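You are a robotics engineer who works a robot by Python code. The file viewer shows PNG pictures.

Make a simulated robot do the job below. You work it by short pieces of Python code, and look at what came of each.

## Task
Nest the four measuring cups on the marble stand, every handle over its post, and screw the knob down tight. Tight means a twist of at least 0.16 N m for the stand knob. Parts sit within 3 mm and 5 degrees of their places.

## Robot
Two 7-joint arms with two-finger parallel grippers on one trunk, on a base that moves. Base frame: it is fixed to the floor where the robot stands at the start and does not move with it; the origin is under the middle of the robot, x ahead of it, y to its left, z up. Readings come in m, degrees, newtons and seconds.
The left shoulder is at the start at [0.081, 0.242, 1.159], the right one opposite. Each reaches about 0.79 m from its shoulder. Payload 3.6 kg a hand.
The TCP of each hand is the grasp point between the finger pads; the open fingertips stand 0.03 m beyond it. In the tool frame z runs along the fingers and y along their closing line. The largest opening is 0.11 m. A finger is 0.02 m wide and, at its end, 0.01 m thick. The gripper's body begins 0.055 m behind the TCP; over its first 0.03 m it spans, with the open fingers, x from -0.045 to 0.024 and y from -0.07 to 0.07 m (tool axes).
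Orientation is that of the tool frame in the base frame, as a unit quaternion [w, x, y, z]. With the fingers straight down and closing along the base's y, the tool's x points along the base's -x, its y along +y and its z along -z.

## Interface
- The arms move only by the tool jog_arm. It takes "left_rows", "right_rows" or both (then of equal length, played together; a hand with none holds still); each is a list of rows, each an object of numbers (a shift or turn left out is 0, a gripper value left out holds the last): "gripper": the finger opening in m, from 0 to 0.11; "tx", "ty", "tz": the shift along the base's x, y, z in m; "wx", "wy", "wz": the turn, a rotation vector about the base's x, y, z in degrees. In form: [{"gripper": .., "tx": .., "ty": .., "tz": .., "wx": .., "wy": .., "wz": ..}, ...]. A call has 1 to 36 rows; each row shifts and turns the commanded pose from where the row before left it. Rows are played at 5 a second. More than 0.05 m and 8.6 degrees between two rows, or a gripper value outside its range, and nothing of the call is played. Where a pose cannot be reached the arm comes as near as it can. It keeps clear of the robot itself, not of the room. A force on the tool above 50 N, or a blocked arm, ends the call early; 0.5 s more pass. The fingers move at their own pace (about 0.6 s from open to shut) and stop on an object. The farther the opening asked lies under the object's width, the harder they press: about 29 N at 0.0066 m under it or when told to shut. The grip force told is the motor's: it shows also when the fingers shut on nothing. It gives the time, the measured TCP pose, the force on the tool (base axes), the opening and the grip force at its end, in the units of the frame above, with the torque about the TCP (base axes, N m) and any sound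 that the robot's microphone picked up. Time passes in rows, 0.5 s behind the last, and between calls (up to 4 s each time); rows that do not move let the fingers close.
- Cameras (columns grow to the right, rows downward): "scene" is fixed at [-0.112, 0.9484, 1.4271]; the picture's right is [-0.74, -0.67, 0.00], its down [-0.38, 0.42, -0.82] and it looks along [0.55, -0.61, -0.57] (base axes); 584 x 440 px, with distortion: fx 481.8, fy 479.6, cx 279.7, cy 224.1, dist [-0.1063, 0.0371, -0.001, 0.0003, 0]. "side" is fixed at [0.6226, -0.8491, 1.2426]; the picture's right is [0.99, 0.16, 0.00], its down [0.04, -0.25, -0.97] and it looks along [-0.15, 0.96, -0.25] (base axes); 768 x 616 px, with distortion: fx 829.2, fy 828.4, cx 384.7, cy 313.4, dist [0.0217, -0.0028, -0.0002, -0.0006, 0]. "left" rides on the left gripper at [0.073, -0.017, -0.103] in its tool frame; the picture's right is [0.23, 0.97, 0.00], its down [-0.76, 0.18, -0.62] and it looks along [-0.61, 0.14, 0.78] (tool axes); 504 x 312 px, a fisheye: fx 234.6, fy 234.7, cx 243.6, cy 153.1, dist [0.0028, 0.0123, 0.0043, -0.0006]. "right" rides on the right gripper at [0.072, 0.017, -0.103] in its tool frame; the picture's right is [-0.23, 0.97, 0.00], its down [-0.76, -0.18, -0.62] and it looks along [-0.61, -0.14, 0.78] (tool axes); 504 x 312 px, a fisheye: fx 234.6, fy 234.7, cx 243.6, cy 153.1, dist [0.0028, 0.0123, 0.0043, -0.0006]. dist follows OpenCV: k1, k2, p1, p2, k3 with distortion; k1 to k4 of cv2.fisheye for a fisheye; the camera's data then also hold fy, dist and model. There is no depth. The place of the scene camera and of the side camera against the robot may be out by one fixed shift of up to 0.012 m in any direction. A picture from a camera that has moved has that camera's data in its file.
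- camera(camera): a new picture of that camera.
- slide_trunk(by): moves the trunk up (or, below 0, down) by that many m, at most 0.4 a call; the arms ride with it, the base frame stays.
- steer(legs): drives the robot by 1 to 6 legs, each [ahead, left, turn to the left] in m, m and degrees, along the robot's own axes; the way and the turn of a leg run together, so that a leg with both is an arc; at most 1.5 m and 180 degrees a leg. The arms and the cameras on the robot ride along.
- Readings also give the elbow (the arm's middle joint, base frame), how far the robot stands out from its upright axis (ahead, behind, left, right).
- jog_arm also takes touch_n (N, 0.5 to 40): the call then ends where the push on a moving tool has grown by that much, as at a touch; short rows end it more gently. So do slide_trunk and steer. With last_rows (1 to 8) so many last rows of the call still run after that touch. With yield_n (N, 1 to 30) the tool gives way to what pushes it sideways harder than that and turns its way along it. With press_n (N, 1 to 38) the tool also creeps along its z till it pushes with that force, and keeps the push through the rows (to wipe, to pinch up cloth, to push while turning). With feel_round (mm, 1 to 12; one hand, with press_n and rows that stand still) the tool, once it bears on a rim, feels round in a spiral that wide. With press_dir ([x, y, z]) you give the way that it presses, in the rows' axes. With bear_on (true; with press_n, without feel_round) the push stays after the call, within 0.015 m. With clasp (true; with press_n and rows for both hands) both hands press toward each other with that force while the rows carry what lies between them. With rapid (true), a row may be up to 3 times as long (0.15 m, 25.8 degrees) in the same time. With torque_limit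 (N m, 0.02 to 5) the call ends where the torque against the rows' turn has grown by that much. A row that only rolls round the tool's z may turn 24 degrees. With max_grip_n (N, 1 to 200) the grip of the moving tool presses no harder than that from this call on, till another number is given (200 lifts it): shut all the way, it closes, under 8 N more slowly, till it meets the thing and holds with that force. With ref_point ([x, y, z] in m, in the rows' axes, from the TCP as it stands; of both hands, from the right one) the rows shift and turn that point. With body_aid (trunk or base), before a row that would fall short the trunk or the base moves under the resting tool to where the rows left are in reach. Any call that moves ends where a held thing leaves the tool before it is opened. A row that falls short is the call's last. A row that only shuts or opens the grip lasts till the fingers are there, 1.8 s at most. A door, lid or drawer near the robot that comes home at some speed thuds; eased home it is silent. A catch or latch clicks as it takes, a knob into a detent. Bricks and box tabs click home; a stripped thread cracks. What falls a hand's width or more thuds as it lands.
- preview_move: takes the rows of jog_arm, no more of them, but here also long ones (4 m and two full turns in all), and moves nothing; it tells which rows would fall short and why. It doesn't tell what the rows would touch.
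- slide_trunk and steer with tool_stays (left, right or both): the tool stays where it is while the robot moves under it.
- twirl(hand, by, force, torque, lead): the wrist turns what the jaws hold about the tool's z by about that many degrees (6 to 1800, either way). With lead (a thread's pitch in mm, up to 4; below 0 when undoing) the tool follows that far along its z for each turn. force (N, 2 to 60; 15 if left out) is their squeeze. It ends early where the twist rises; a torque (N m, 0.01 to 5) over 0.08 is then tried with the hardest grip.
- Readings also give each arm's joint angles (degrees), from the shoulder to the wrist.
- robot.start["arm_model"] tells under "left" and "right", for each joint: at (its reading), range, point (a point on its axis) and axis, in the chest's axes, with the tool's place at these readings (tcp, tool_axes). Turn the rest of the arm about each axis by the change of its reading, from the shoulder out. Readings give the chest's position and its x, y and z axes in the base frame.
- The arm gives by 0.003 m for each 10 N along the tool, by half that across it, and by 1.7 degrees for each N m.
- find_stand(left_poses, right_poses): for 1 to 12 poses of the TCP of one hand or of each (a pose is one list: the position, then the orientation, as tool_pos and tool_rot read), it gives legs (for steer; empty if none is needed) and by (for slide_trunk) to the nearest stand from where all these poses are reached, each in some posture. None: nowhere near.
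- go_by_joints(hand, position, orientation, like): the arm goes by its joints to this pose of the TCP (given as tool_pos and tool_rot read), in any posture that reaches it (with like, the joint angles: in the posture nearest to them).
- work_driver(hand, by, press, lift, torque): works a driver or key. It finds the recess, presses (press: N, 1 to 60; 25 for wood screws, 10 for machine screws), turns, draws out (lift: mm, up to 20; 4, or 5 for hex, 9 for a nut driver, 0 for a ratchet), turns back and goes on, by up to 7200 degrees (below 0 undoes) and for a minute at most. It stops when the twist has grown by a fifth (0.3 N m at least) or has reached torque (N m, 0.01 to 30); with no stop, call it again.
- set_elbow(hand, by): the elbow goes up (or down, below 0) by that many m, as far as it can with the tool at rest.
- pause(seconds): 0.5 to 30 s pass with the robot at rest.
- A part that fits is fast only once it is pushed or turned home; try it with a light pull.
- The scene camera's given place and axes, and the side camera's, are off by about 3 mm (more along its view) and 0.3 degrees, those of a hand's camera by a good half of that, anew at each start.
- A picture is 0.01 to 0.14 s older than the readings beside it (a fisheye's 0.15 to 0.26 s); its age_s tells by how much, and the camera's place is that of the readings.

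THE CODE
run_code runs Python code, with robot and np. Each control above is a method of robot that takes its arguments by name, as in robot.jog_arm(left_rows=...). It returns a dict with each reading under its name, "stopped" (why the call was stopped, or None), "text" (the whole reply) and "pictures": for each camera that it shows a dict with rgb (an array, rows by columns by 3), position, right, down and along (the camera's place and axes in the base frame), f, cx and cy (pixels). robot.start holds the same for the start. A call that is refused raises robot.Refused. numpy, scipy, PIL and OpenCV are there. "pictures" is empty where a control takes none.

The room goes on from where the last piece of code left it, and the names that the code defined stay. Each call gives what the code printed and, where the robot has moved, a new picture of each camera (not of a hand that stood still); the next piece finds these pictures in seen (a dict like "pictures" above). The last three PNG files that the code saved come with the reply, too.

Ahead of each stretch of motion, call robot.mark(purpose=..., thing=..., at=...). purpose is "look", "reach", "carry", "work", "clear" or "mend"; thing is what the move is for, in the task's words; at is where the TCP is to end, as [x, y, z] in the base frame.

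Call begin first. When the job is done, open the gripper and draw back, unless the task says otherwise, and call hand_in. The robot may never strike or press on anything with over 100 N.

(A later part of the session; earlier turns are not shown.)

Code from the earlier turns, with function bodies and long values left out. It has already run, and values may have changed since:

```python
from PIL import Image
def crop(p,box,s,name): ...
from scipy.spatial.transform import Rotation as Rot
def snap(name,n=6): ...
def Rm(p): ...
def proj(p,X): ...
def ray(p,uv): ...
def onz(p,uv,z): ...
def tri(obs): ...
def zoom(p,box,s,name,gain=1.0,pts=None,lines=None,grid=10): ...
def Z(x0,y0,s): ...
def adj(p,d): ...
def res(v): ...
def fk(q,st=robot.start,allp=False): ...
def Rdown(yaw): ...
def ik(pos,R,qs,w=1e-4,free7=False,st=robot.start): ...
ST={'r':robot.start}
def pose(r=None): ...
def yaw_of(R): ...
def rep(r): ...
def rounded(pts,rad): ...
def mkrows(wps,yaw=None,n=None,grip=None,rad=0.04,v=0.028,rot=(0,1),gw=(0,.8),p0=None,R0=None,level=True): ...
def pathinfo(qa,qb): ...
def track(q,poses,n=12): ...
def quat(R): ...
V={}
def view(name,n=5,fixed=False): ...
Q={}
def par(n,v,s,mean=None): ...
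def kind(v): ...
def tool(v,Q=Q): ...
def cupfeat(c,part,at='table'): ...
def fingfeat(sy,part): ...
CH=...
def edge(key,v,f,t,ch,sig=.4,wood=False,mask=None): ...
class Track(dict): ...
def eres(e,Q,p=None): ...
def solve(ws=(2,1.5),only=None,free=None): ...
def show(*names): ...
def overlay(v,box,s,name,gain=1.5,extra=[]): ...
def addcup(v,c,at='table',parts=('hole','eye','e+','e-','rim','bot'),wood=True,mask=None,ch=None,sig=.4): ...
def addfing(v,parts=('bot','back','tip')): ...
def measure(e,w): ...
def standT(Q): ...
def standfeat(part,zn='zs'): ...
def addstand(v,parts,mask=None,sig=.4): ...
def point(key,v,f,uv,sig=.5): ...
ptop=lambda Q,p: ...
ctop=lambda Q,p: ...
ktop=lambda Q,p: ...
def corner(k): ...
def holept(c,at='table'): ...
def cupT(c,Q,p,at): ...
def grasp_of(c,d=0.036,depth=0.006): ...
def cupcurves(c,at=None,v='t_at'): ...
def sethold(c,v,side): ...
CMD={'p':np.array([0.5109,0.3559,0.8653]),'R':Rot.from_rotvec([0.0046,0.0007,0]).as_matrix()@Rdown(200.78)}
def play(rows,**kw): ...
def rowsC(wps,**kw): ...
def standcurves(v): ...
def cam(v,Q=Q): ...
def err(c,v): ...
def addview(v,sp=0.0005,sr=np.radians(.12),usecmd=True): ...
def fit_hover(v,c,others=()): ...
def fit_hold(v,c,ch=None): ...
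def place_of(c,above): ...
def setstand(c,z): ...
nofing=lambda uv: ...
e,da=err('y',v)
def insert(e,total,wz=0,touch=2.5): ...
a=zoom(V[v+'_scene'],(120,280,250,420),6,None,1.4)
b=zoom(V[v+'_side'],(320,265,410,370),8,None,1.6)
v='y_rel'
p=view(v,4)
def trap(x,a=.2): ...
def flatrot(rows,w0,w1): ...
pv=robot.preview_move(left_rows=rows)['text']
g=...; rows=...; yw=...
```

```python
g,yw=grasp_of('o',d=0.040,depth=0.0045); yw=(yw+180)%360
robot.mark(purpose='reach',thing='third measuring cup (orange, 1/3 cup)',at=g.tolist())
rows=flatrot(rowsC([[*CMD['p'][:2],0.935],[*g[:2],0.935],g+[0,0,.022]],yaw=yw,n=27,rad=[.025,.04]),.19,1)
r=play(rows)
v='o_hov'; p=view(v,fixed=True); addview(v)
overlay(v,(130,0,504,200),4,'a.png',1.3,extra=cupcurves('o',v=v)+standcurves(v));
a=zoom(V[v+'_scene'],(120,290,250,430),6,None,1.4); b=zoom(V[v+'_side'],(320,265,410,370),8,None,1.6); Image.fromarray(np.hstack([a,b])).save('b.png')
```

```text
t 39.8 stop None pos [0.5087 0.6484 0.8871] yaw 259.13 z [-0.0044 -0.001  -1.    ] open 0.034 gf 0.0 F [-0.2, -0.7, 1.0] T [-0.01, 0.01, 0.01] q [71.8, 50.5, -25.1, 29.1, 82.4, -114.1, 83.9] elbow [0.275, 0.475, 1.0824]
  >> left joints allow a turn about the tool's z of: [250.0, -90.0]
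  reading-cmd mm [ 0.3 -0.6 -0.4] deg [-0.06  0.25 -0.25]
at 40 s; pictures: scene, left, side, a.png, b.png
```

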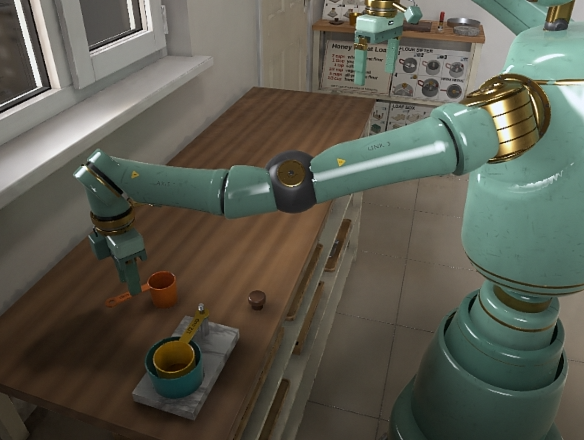

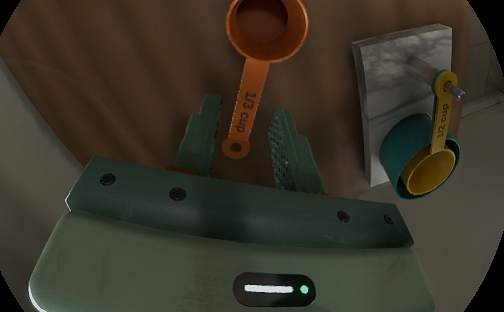

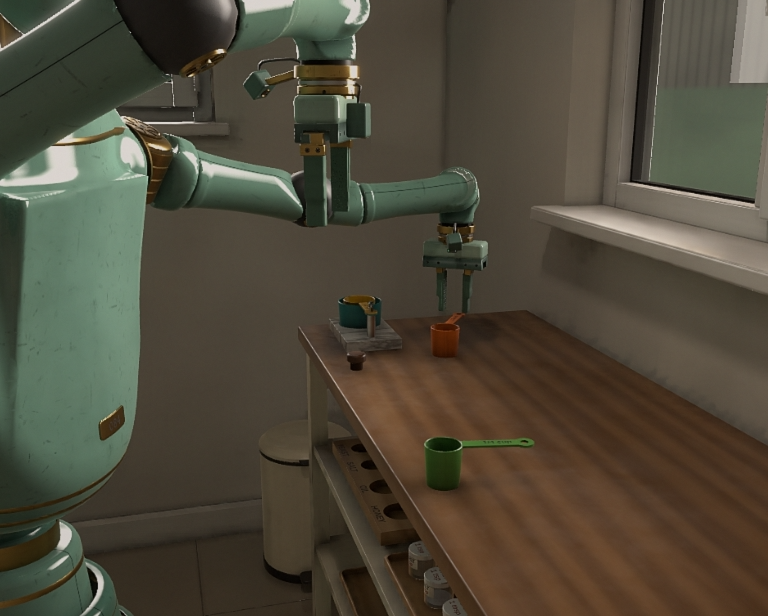

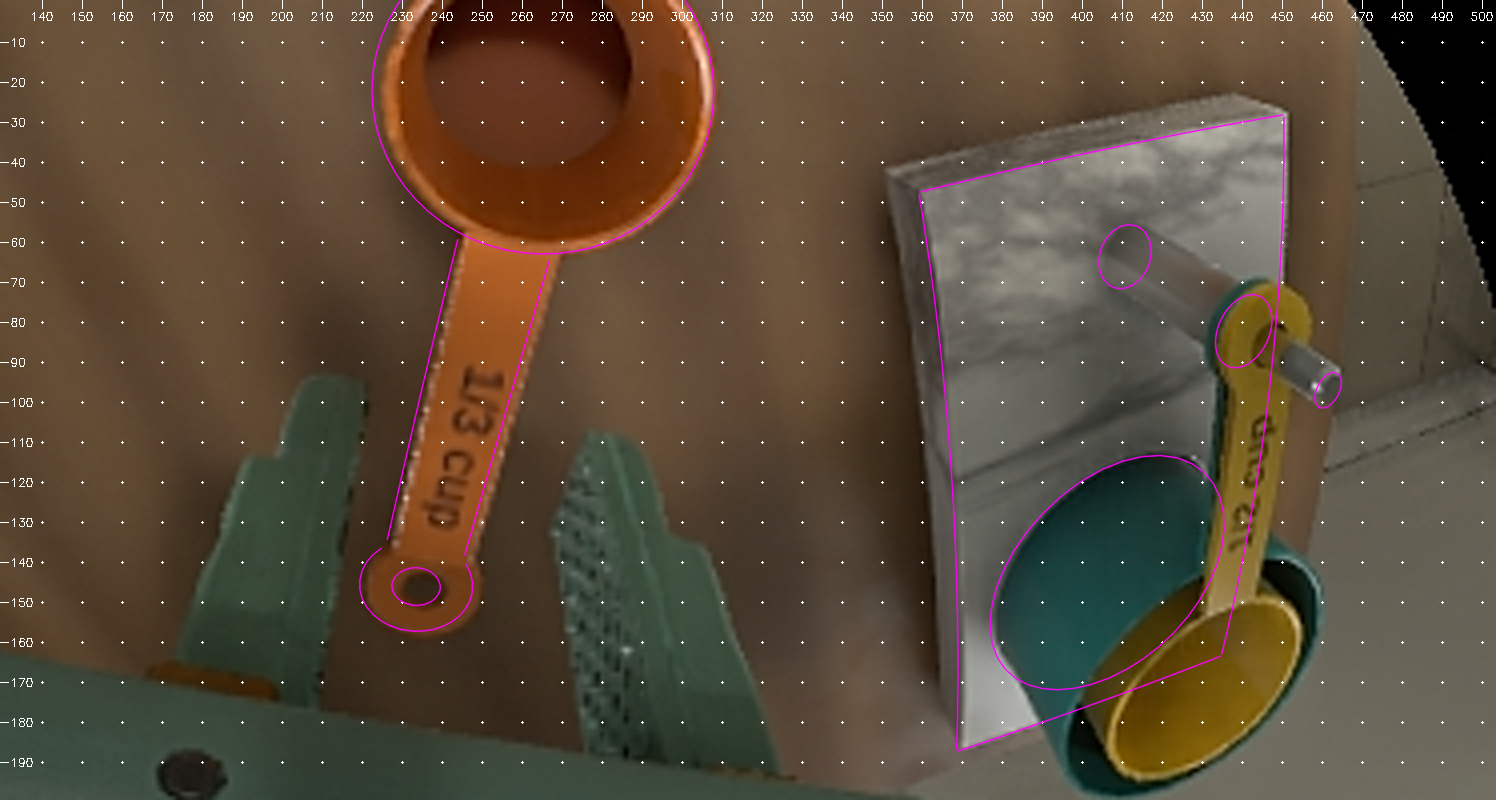

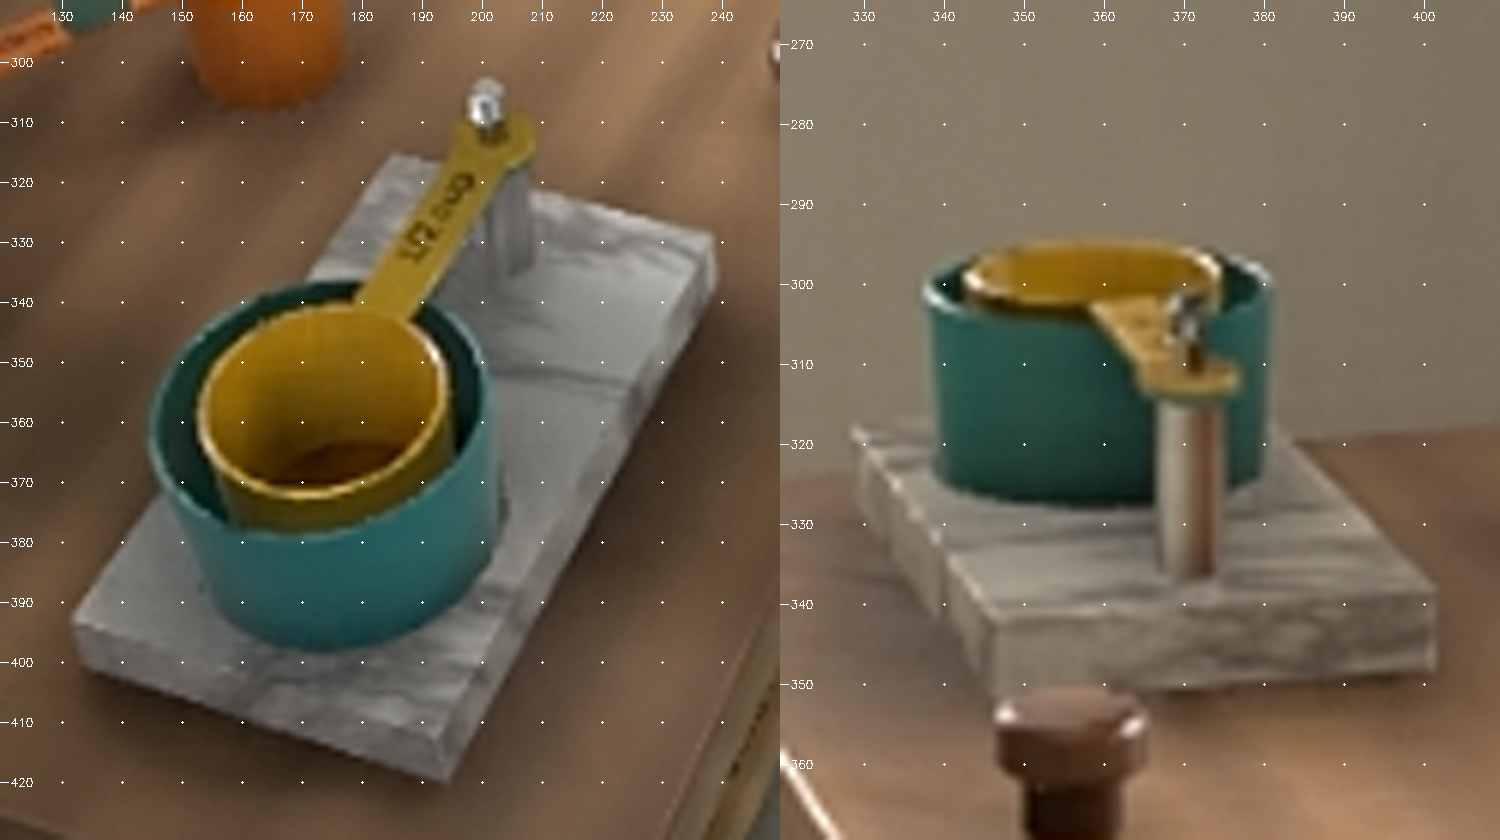

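```python
def fit_rel(v,c,z,ch=None):
    setstand(c,z); ch=ch or c
    edge(f'{v}:{c}:rimA',v,cupfeat(c,'rim','stand'),np.linspace(.45,1.5,14),ch); edge(f'{v}:{c}:rimB',v,cupfeat(c,'rim','stand'),np.linspace(-1.5,-.45,14),ch)
    standrefs(v)
def standrefs(v):
    addstand(v,['front','s+','s-'],mask=lambda uv:(uv[:,0]<184)|((uv[:,0]<207)&(uv[:,1]<112))|((uv[:,0]>292)&(uv[:,1]>75)&(uv[:,1]<110))|((V[v]['open']<.02)&(uv[:,0]<198)))
    edge(v+':t:rim',v,cupfeat('t','rim','stand'),np.linspace(-1.5,-.4,18),'dark'); edge(v+':t:rim2',v,cupfeat('t','rim','stand'),np.linspace(.35,.8,8),'dark')
fit_rel('y_rel','y',.8595); point('posty_rel','y_rel',ptop,[238.2,163.4],.5)
CH['o']=[1.,-.1,-.3]
addstand(v,['front','s+']); point('post'+v,v,ptop,[461.3,97],.7)
fit_hover(v,'o')
so,sR=standT(Q); print([(c,(sR.T@(cupT(c,Q,None,'stand')[0]-so)).round(4)) for c in 'ty'])
overlay(v,(130,0,380,200),4,'a.png',1.3)
g,yw=grasp_of('o',d=0.040,depth=0.0045); yw=(yw+180)%360; t0,R0=tool(v); d=g-t0; print(d,yw)
assert np.abs(d[:2]).max()<.003
rows=rowsC([CMD['p']+d],yaw=yaw_of(CMD['R'])%360+yw-yaw_of(R0)%360,n=4,grip=0.026)+[dict(gripper=0.0)]
r=play(rows,max_grip_n=20)
v='o_grip'; p=view(v); addview(v)
overlay(v,(150,0,370,200),5,'b.png',1.5,extra=cupcurves('o',v=v));
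```

```text
left0=-1.14(0.14)  left1=1.63(0.24)  left2=-0.41(0.36)  left3=1.02(1.00)  left4=-0.49(0.81)  left5=0.75(0.71)  zt=791.50(0.44)  ox=497.37(0.22)  oy=592.54(0.26)  oa=1386.79(1.69)  oR=26.15(0.11)  oB=22.44(0.26)  odH=-0.38(0.26)  zs=811.13(0.41)  zp=879.24(0.50)  zc=854.09(0.75)  v_o_hov0=1.60(0.25)  v_o_hov1=-0.09(0.28)  v_o_hov2=-0.43(0.30)  v_o_hov3=-1.22(1.93)  v_o_hov4=0.65(1.72)  v_o_hov5=-2.96(1.25)  H=49.63(0.29)  L=97.80(0.14)
hole in tool [-0.04045689  0.00137682  0.04632925] dyaw 0.3945914811923785 tool-cmd [ 0.79 -0.09 -0.21]
[('t', array([-9.81e-02,  2.00e-04,  8.56e-01])), ('y', array([-9.720e-02,  3.000e-04,  8.601e-01]))]
[-0.00120696  0.00046766 -0.02152166] 259.4574778677319
t 41.9 stop None pos [0.507  0.6501 0.8661] yaw 259.61 z [-2.8e-03  3.0e-04 -1.0e+00] open 0.015 gf 19.6 F [0.3, 0.8, 0.7] T [0.01, 0.02, 0.01] q [71.1, 49.5, -25.5, 26.0, 80.2, -109.3, 80.7] elbow [0.2808, 0.4736, 1.0807]
  >> left joints allow a turn about the tool's z of: [250.0, -90.0]
  reading-cmd mm [-0.2  0.6  0.1] deg [ 0.01  0.16 -0.16]
at 42 s; pictures: scene, left, side, a.png, b.png
```

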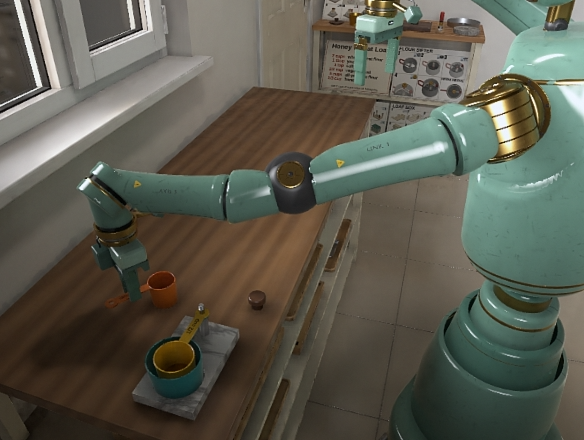

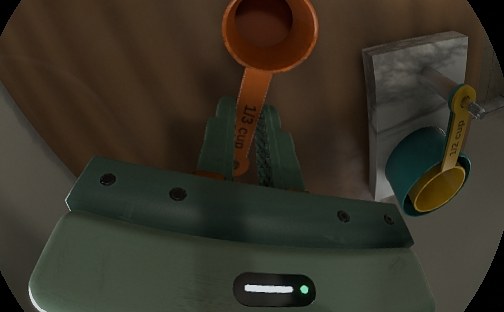

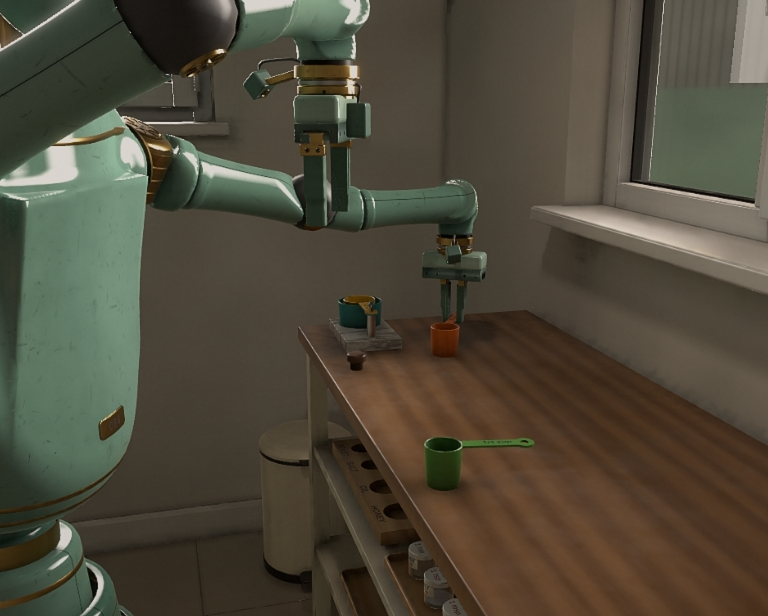

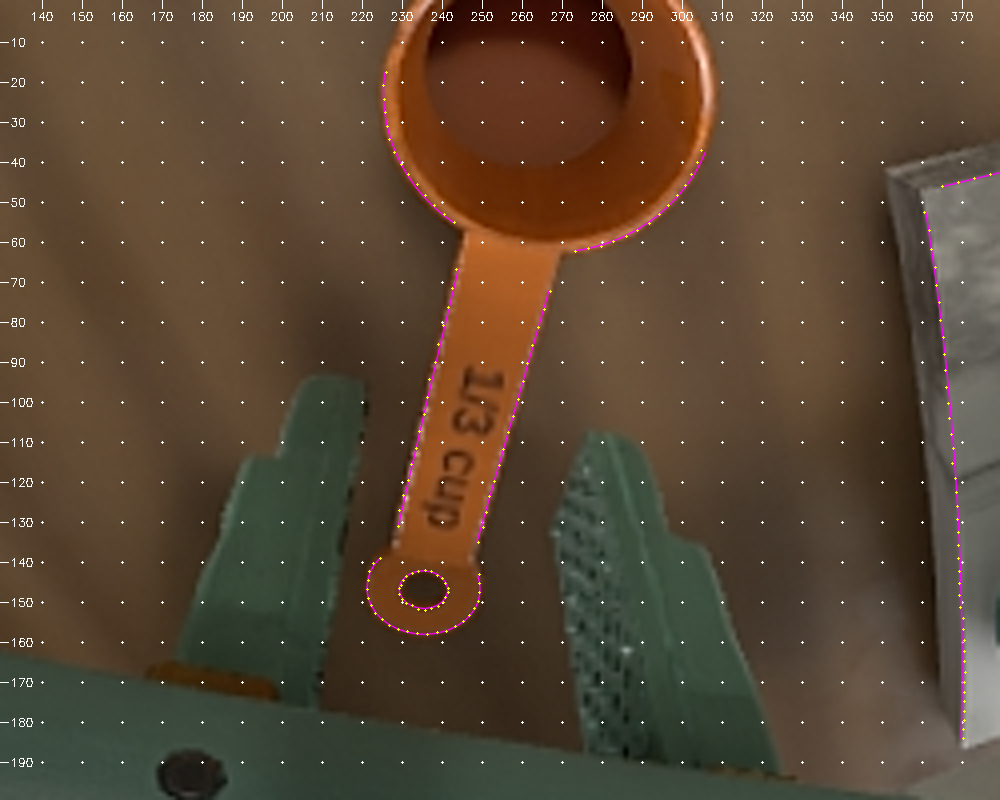

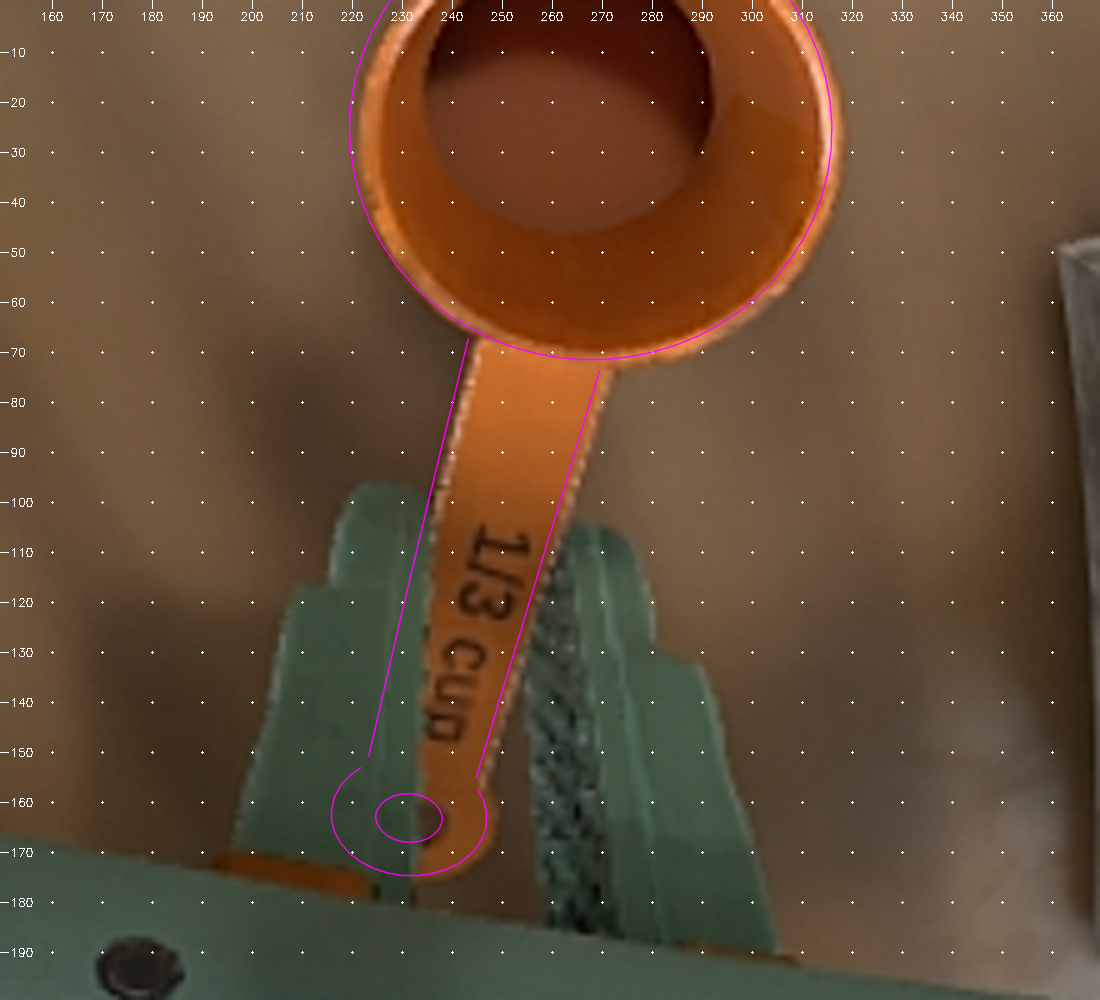

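```python
addstand(v,['front','s+']); solve((3,1.5),only=v)
sethold('o',v,'cup'); fit_hold(v,'o')
solve((3,1.5),only=v); show(*[n for n in Q if n.startswith(('oh','v_'+v))])
def arc(tgt,ztop,yaw,n,up,xy,rot,down,grip=None,gw=(0,1)):
    t=np.arange(n+1.); e=lambda w:(lambda c:c*c*(3-2*c))(np.clip((t-w[0])/(w[1]-w[0]),0,1)); p0=CMD['p']
    X=np.zeros((n+1,3)); X[:,:2]=np.outer(e(xy),tgt[:2]-p0[:2]); X[:,2]=e(up)*(ztop-p0[2])+e(down)*(tgt[2]-ztop)
    W=trap((t-rot[0])/(rot[1]-rot[0]),.15)*(yaw-yaw_of(CMD['R'])%360)
    rows=[dict(tx=float(d[0]),ty=float(d[1]),tz=float(d[2]),wz=float(w)) for d,w in zip(np.diff(X,axis=0),np.diff(W))]
    if grip is not None:
        g0=ST['r']['left_opening']
        for w,a in zip(rows,e(gw)[1:]): w['gripper']=float(g0+(grip-g0)*a)
    return rows
tgt,ya=place_of('o',.006); print(tgt,ya)
robot.mark(purpose='carry',thing='third measuring cup (orange) into the second, handle over the post',at=[float(tgt[0]),float(tgt[1]),0.890])
rows=arc(tgt,.972,ya,30,(0,9),(3,22),(1.5,22.5),(20,30))
pv=robot.preview_move(left_rows=rows)['text']; print(pv); assert 'every row' in pv
r=play(rows)
v='o_near'; p=view(v,fixed=True); addview(v)
def near_report(v,c,prev):
    edge(f'{v}:{c}:rimA',v,cupfeat(c,'rim','hand'),np.linspace(.45,1.5,14),c+'r'); edge(f'{v}:{c}:rimB',v,cupfeat(c,'rim','hand'),np.linspace(-1.5,-.45,14),c+'r')
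    addstand(v,['front','s+','s-'],mask=nofing)
    edge(v+':t:rim',v,cupfeat('t','rim','stand'),np.linspace(-1.5,-.3,18),'dark'); edge(v+':t:rim2',v,cupfeat('t','rim','stand'),np.linspace(.35,.8,8),'dark')
    solve((2.5,1.5),only=v); show(*[n for n in Q if n.startswith(('v_'+v,c+'h','z','p'))],'H','L')
    e,da=err(c,v); o,R=cupT(c,Q,cam(v),'hand'); so,sR=standT(Q); print('cup in stand',(sR.T@(o-so)).round(4),[(k,(sR.T@(cupT(k,Q,None,'stand')[0]-so)).round(4)) for k in prev])
    overlay(v,(160,0,380,200),5,'a.png',1.5,extra=standcurves(v)+cupcurves(c,v=v)+[cupcurves(prev[-1],v=v)[-1]]);
    a=overlay(v+'_scene',(120,280,250,420),6,None,1.4,extra=cupcurves(c,v=v)); b=overlay(v+'_side',(320,265,410,370),8,None,1.6,extra=cupcurves(c,v=v)); Image.fromarray(np.hstack([a,b])).save('c.png')
    return e,da
CH['or']=[1,-.8,.3]; CH['gr']=[-.3,1,0]
e,da=near_report(v,'o','ty')
```

```text
hold [-0.04053509 -0.00035974  0.02453804] [-0.00099019 -0.00170099 -0.00356723]
v_o_grip0=0.95(0.35)  v_o_grip1=-0.55(0.31)  v_o_grip2=-0.39(0.45)  v_o_grip3=-0.25(2.03)  v_o_grip4=-2.00(1.90)  v_o_grip5=2.41(1.56)  oh0=-40.31(0.28)  oh1=0.02(0.13)  oh2=24.92(0.39)  oh3=-2.58(9.16)  oh4=0.08(5.19)  oh5=-0.55(1.72)
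[0.34243503 0.64579134 0.91034943] 113.37557465172426
every row is in reach
t 48.4 stop None pos [0.3425 0.6452 0.9107] yaw 113.51 z [ 4.4e-03 -5.0e-04 -1.0e+00] open 0.015 gf 18.7 F [0.8, 0.4, 0.4] T [-0.02, 0.01, -0.03] q [3.2, 62.0, 32.0, 84.3, 111.6, -139.2, -33.9] elbow [0.0891, 0.5252, 1.0239]
  >> left joints allow a turn about the tool's z of: [150.0, -220.0]
  reading-cmd mm [ 0.1 -0.6  0.4] deg [-0.03 -0.25  0.13]
zt=791.69(0.40)  px=358.52(0.17)  py=608.81(0.20)  pa=-1163.58(1.10)  zs=811.35(0.37)  zp=879.42(0.49)  zc=854.29(0.74)  oh0=-40.13(0.25)  oh1=-0.04(0.13)  oh2=24.78(0.38)  oh3=-0.15(9.08)  oh4=-0.78(4.97)  oh5=-1.85(1.66)  v_o_near0=-1.41(0.26)  v_o_near1=-0.06(0.28)  v_o_near2=0.46(0.32)  v_o_near3=-0.63(1.71)  v_o_near4=-0.81(1.86)  v_o_near5=3.59(1.61)  H=49.63(0.29)  L=97.76(0.14)
post-hole mm [ 0.66 -0.01 -6.17] dyaw -0.17 cup up [-0.0032 -0.0011  1.    ] tool-cmd [-0.68 -0.23  0.05]
cup in stand [-0.098  -0.0009  0.8856] [('t', array([-9.800e-02,  5.000e-04,  8.565e-01])), ('y', array([-9.700e-02,  4.000e-04,  8.603e-01]))]
at 48 s; pictures: scene, left, side, a.png, c.png
```

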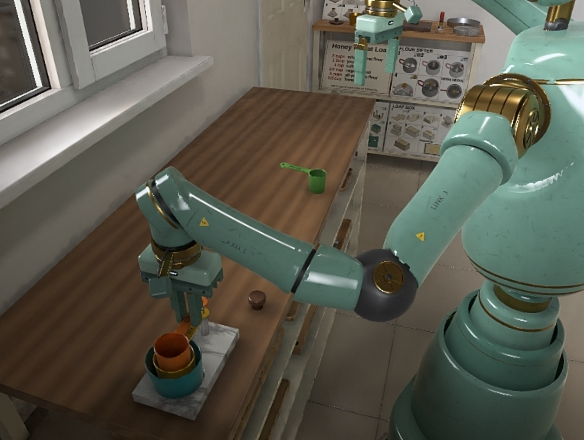

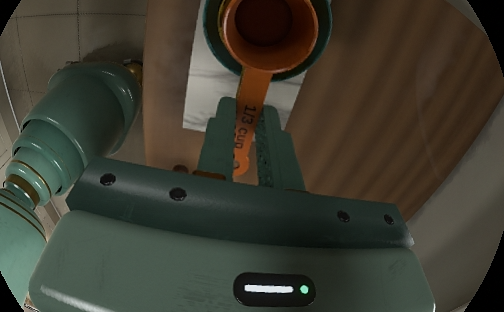

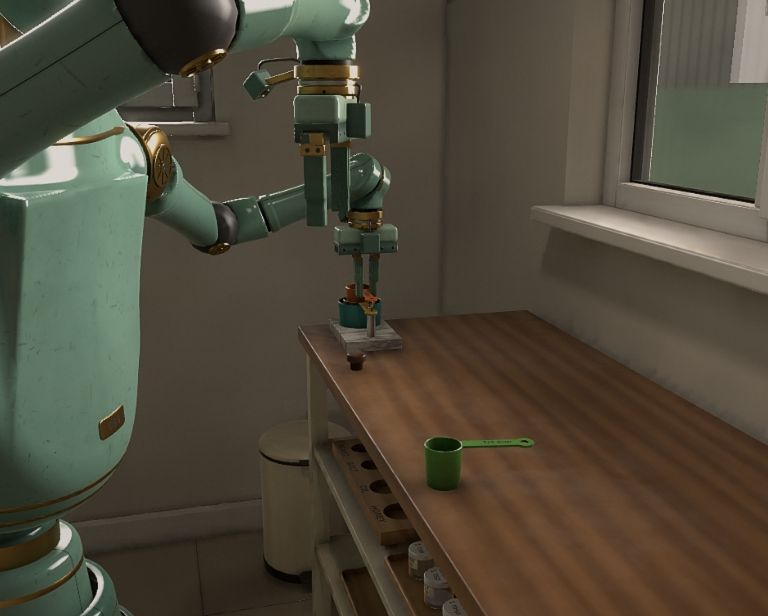

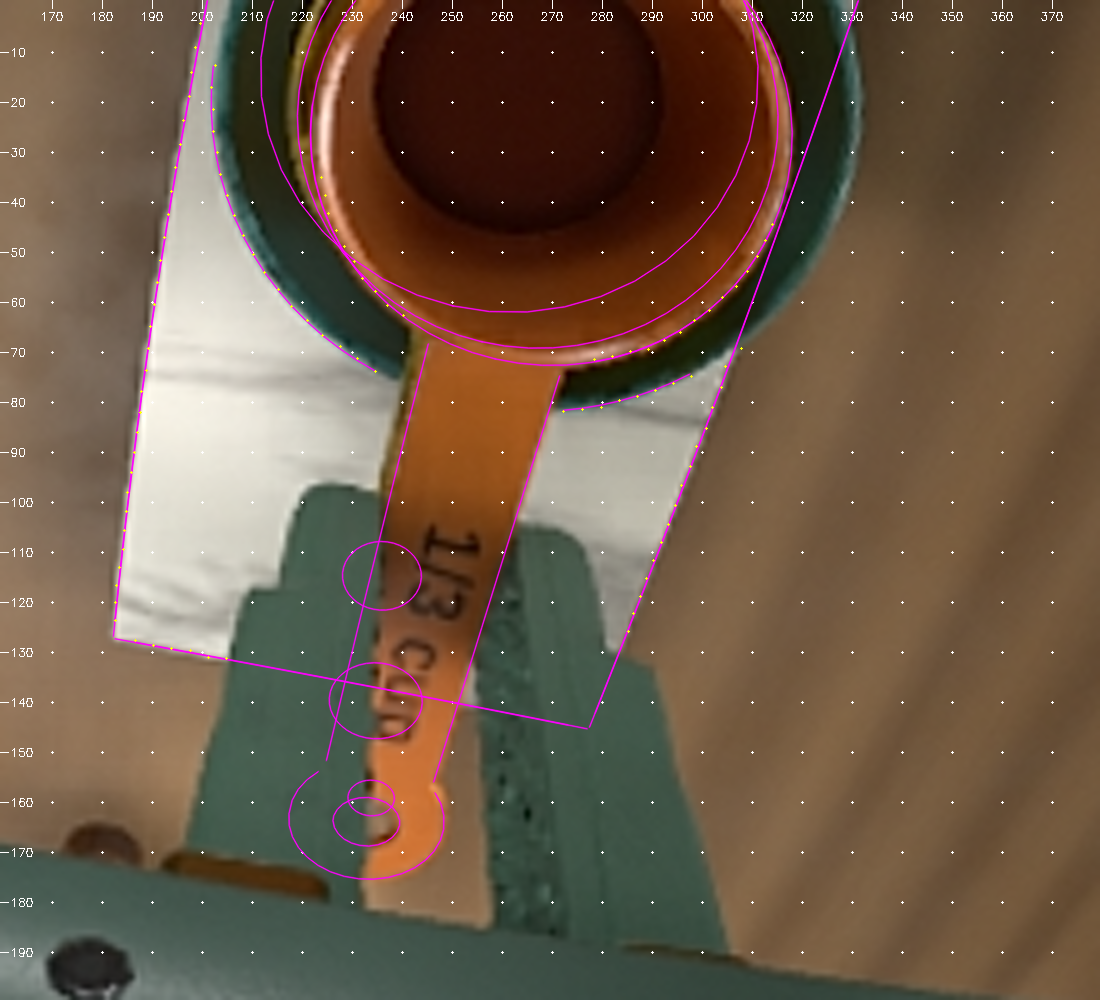

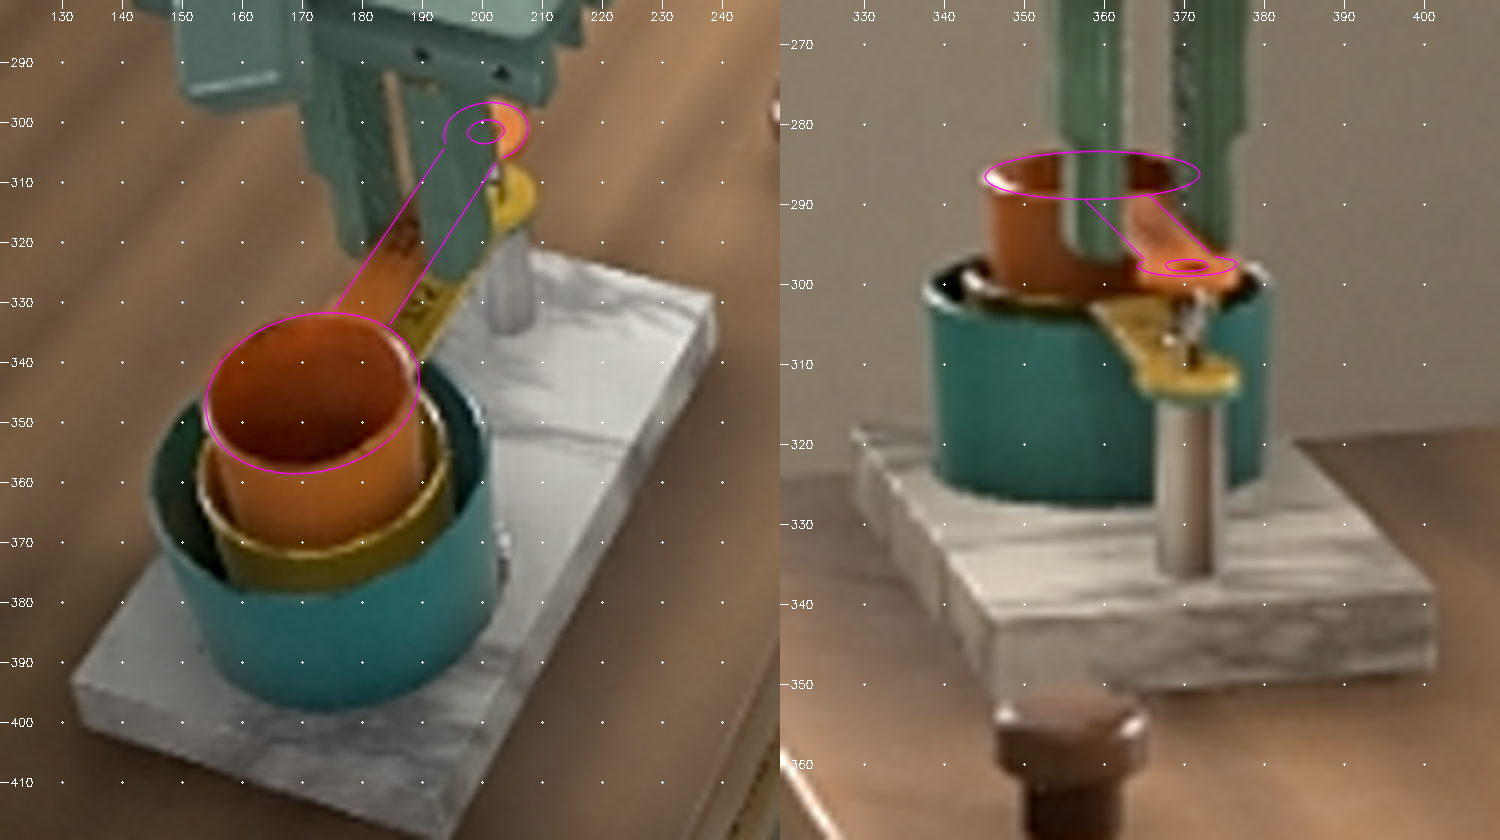

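```python
r=insert(e,.0195,wz=-.1)
v='o_in'; p=view(v,3,fixed=True); addview(v)
overlay(v,(160,0,380,200),5,'a.png',1.5,extra=cupcurves('o',v=v)+standcurves(v));
a=zoom(V[v+'_scene'],(120,280,250,420),6,None,1.4); b=zoom(V[v+'_side'],(320,265,410,370),8,None,1.6); Image.fromarray(np.hstack([a,b])).save('c.png')
# plan the reach for the green cup
g,yw=grasp_of('g',d=0.030,depth=0.0045); yw=(yw+180)%360; print(g,yw)
for qs in ([70,5,-55,55,100,-122,100],[84,11,-81,58,107,-105,92],[60,-10,-15,55,70,-140,100]):
    q,e_=ik(g,Rdown(yw),np.array(qs,float),w=1e-5); print(q.round(0),fk(q,allp=True)[2][[3,5]].round(3))
print(r['right_tool_pos'],r['right_elbow'])
```

```text
t 49.9 stop stopped in row 5 (left hand): the force on the tool changed by as much as was asked; the commanded pose now lies on the row's line, as far along as the tool got pos [0.3431 0.6461 0.9058] yaw 113.51 z [ 0.0017 -0.0011 -1.    ] open 0.015 gf 19.0 F [-0.1, -0.1, 0.6] T [-0.02, 0.04, 0.0] q [3.7, 61.6, 31.5, 84.0, 110.7, -138.6, -34.5] elbow [0.0916, 0.5255, 1.0186]
  >> left joints allow a turn about the tool's z of: [150.0, -220.0]
  >> stopped in row 5 (left hand): the force on the tool changed by as much as was asked; the commanded pose now lies on the row's line, as far along as the tool got
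  reading-cmd mm [0. 0. 0.] deg [0. 0. 0.]
[0.60669407 0.08432245 0.86654163] 193.26729670778775
[  74.    6.  -57.   56.   93. -121.   94.] [[0.37  0.249 1.037]
 [0.607 0.084 1.057]]
[  85.   10.  -81.   56.  107. -105.   91.] [[0.384 0.267 1.081]
 [0.607 0.084 1.057]]
[  63.   -8.  -20.   56.   64. -138.   88.] [[0.343 0.186 0.996]
 [0.607 0.084 1.057]]
[0.4083, 0.0511, 1.1436] [0.3563, -0.2322, 1.3082]
at 50 s; pictures: scene, left, side, a.png, c.png
```

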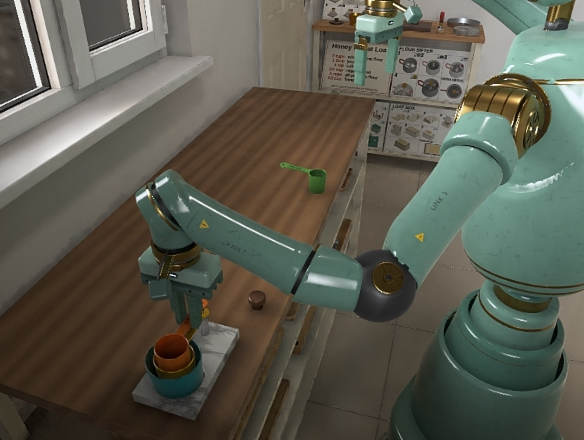

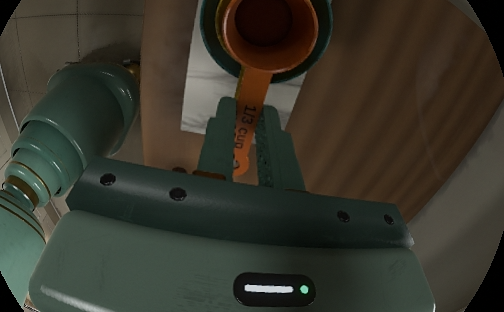

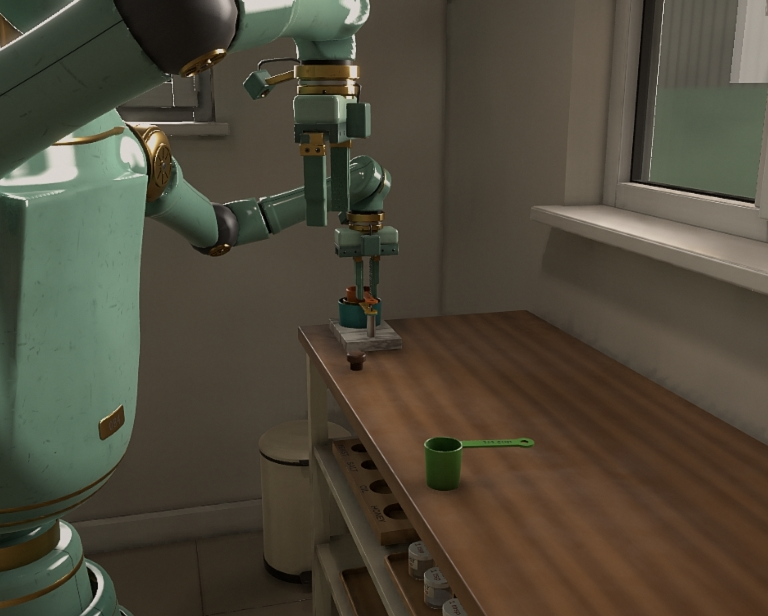

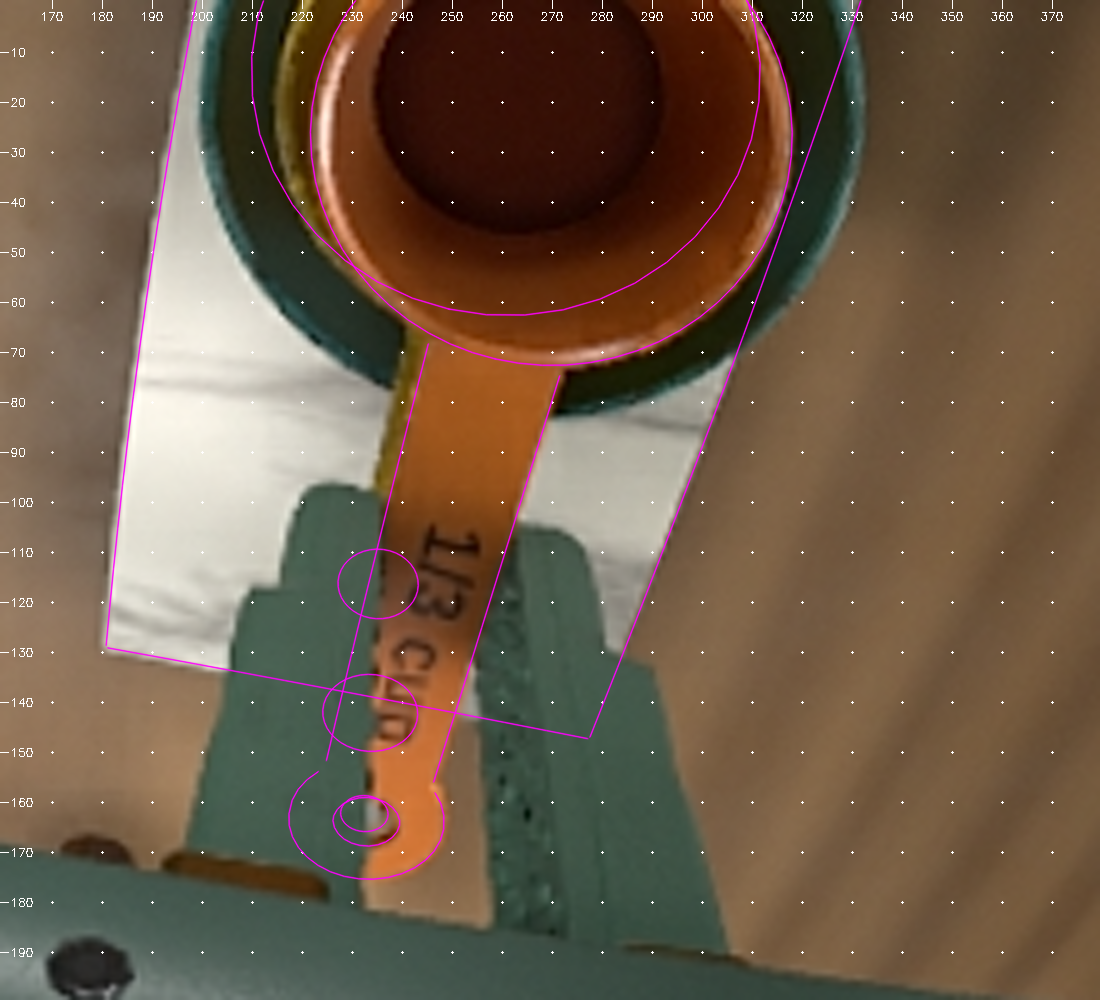

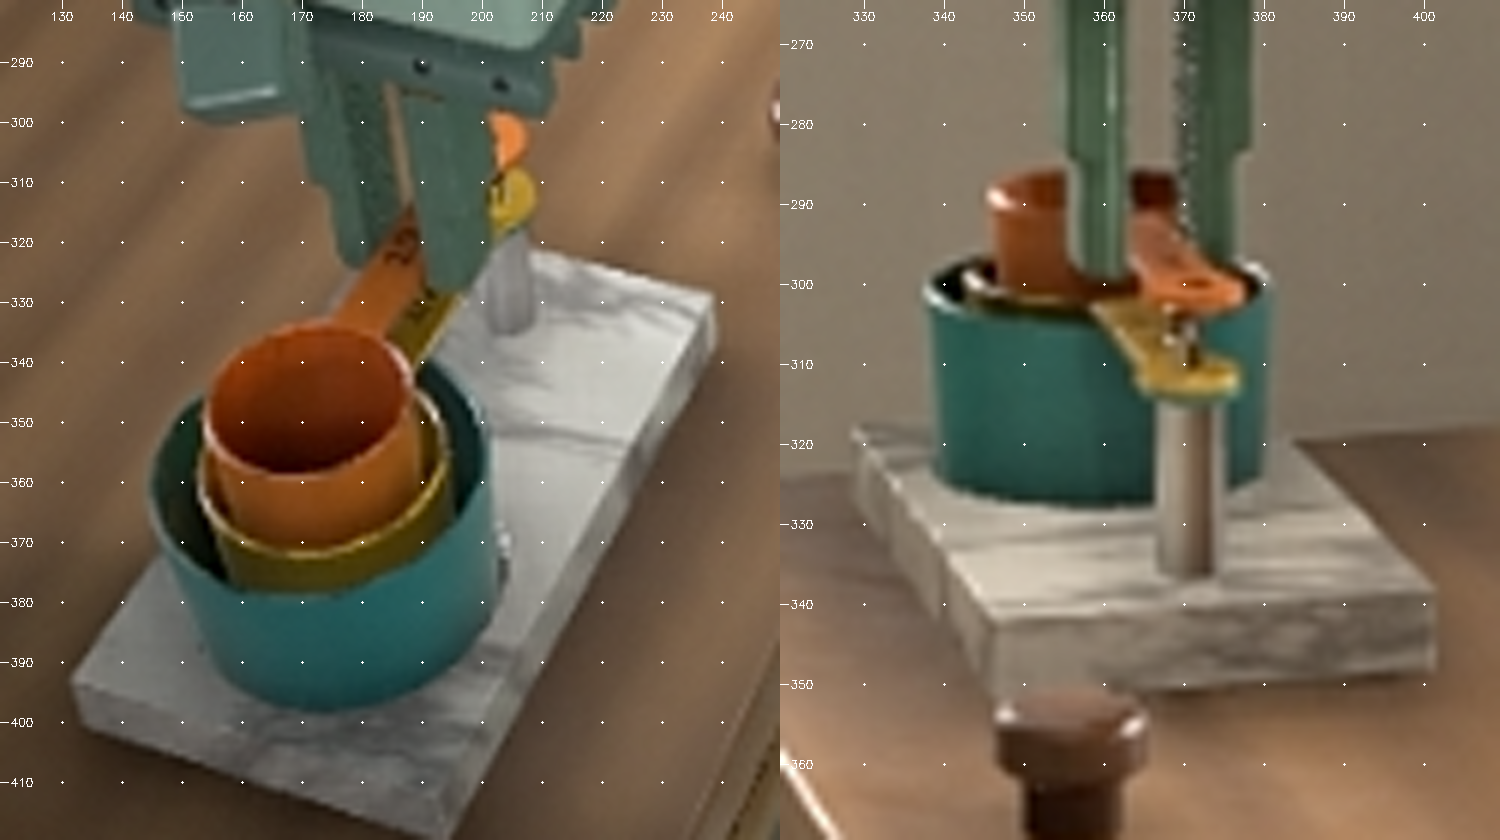

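```python
e,da=near_report(v,'o','ty')
overlay(v,(215,140,265,190),16,'b.png',1.5,extra=standcurves(v));
```

```text
zt=791.73(0.39)  px=358.50(0.16)  py=608.75(0.20)  pa=-1163.54(1.08)  zs=811.39(0.36)  zp=879.43(0.49)  zc=854.32(0.73)  oh0=-40.10(0.24)  oh1=-0.06(0.13)  oh2=24.78(0.37)  oh3=1.06(9.06)  oh4=-2.67(4.87)  oh5=-3.01(1.64)  v_o_in0=-0.05(0.24)  v_o_in1=1.10(0.26)  v_o_in2=-0.32(0.31)  v_o_in3=0.98(1.65)  v_o_in4=-1.80(1.85)  v_o_in5=2.16(1.58)  H=49.63(0.29)  L=97.74(0.14)
post-hole mm [-0.4  -0.61 -1.92] dyaw -0.04 cup up [-3.7e-03  7.0e-04  1.0e+00] tool-cmd [-0.21  0.34  0.35]
cup in stand [-9.810e-02  5.000e-04  8.811e-01] [('t', array([-9.800e-02,  6.000e-04,  8.566e-01])), ('y', array([-9.690e-02,  5.000e-04,  8.603e-01]))]
at 50 s; pictures: a.png, c.png, b.png
```

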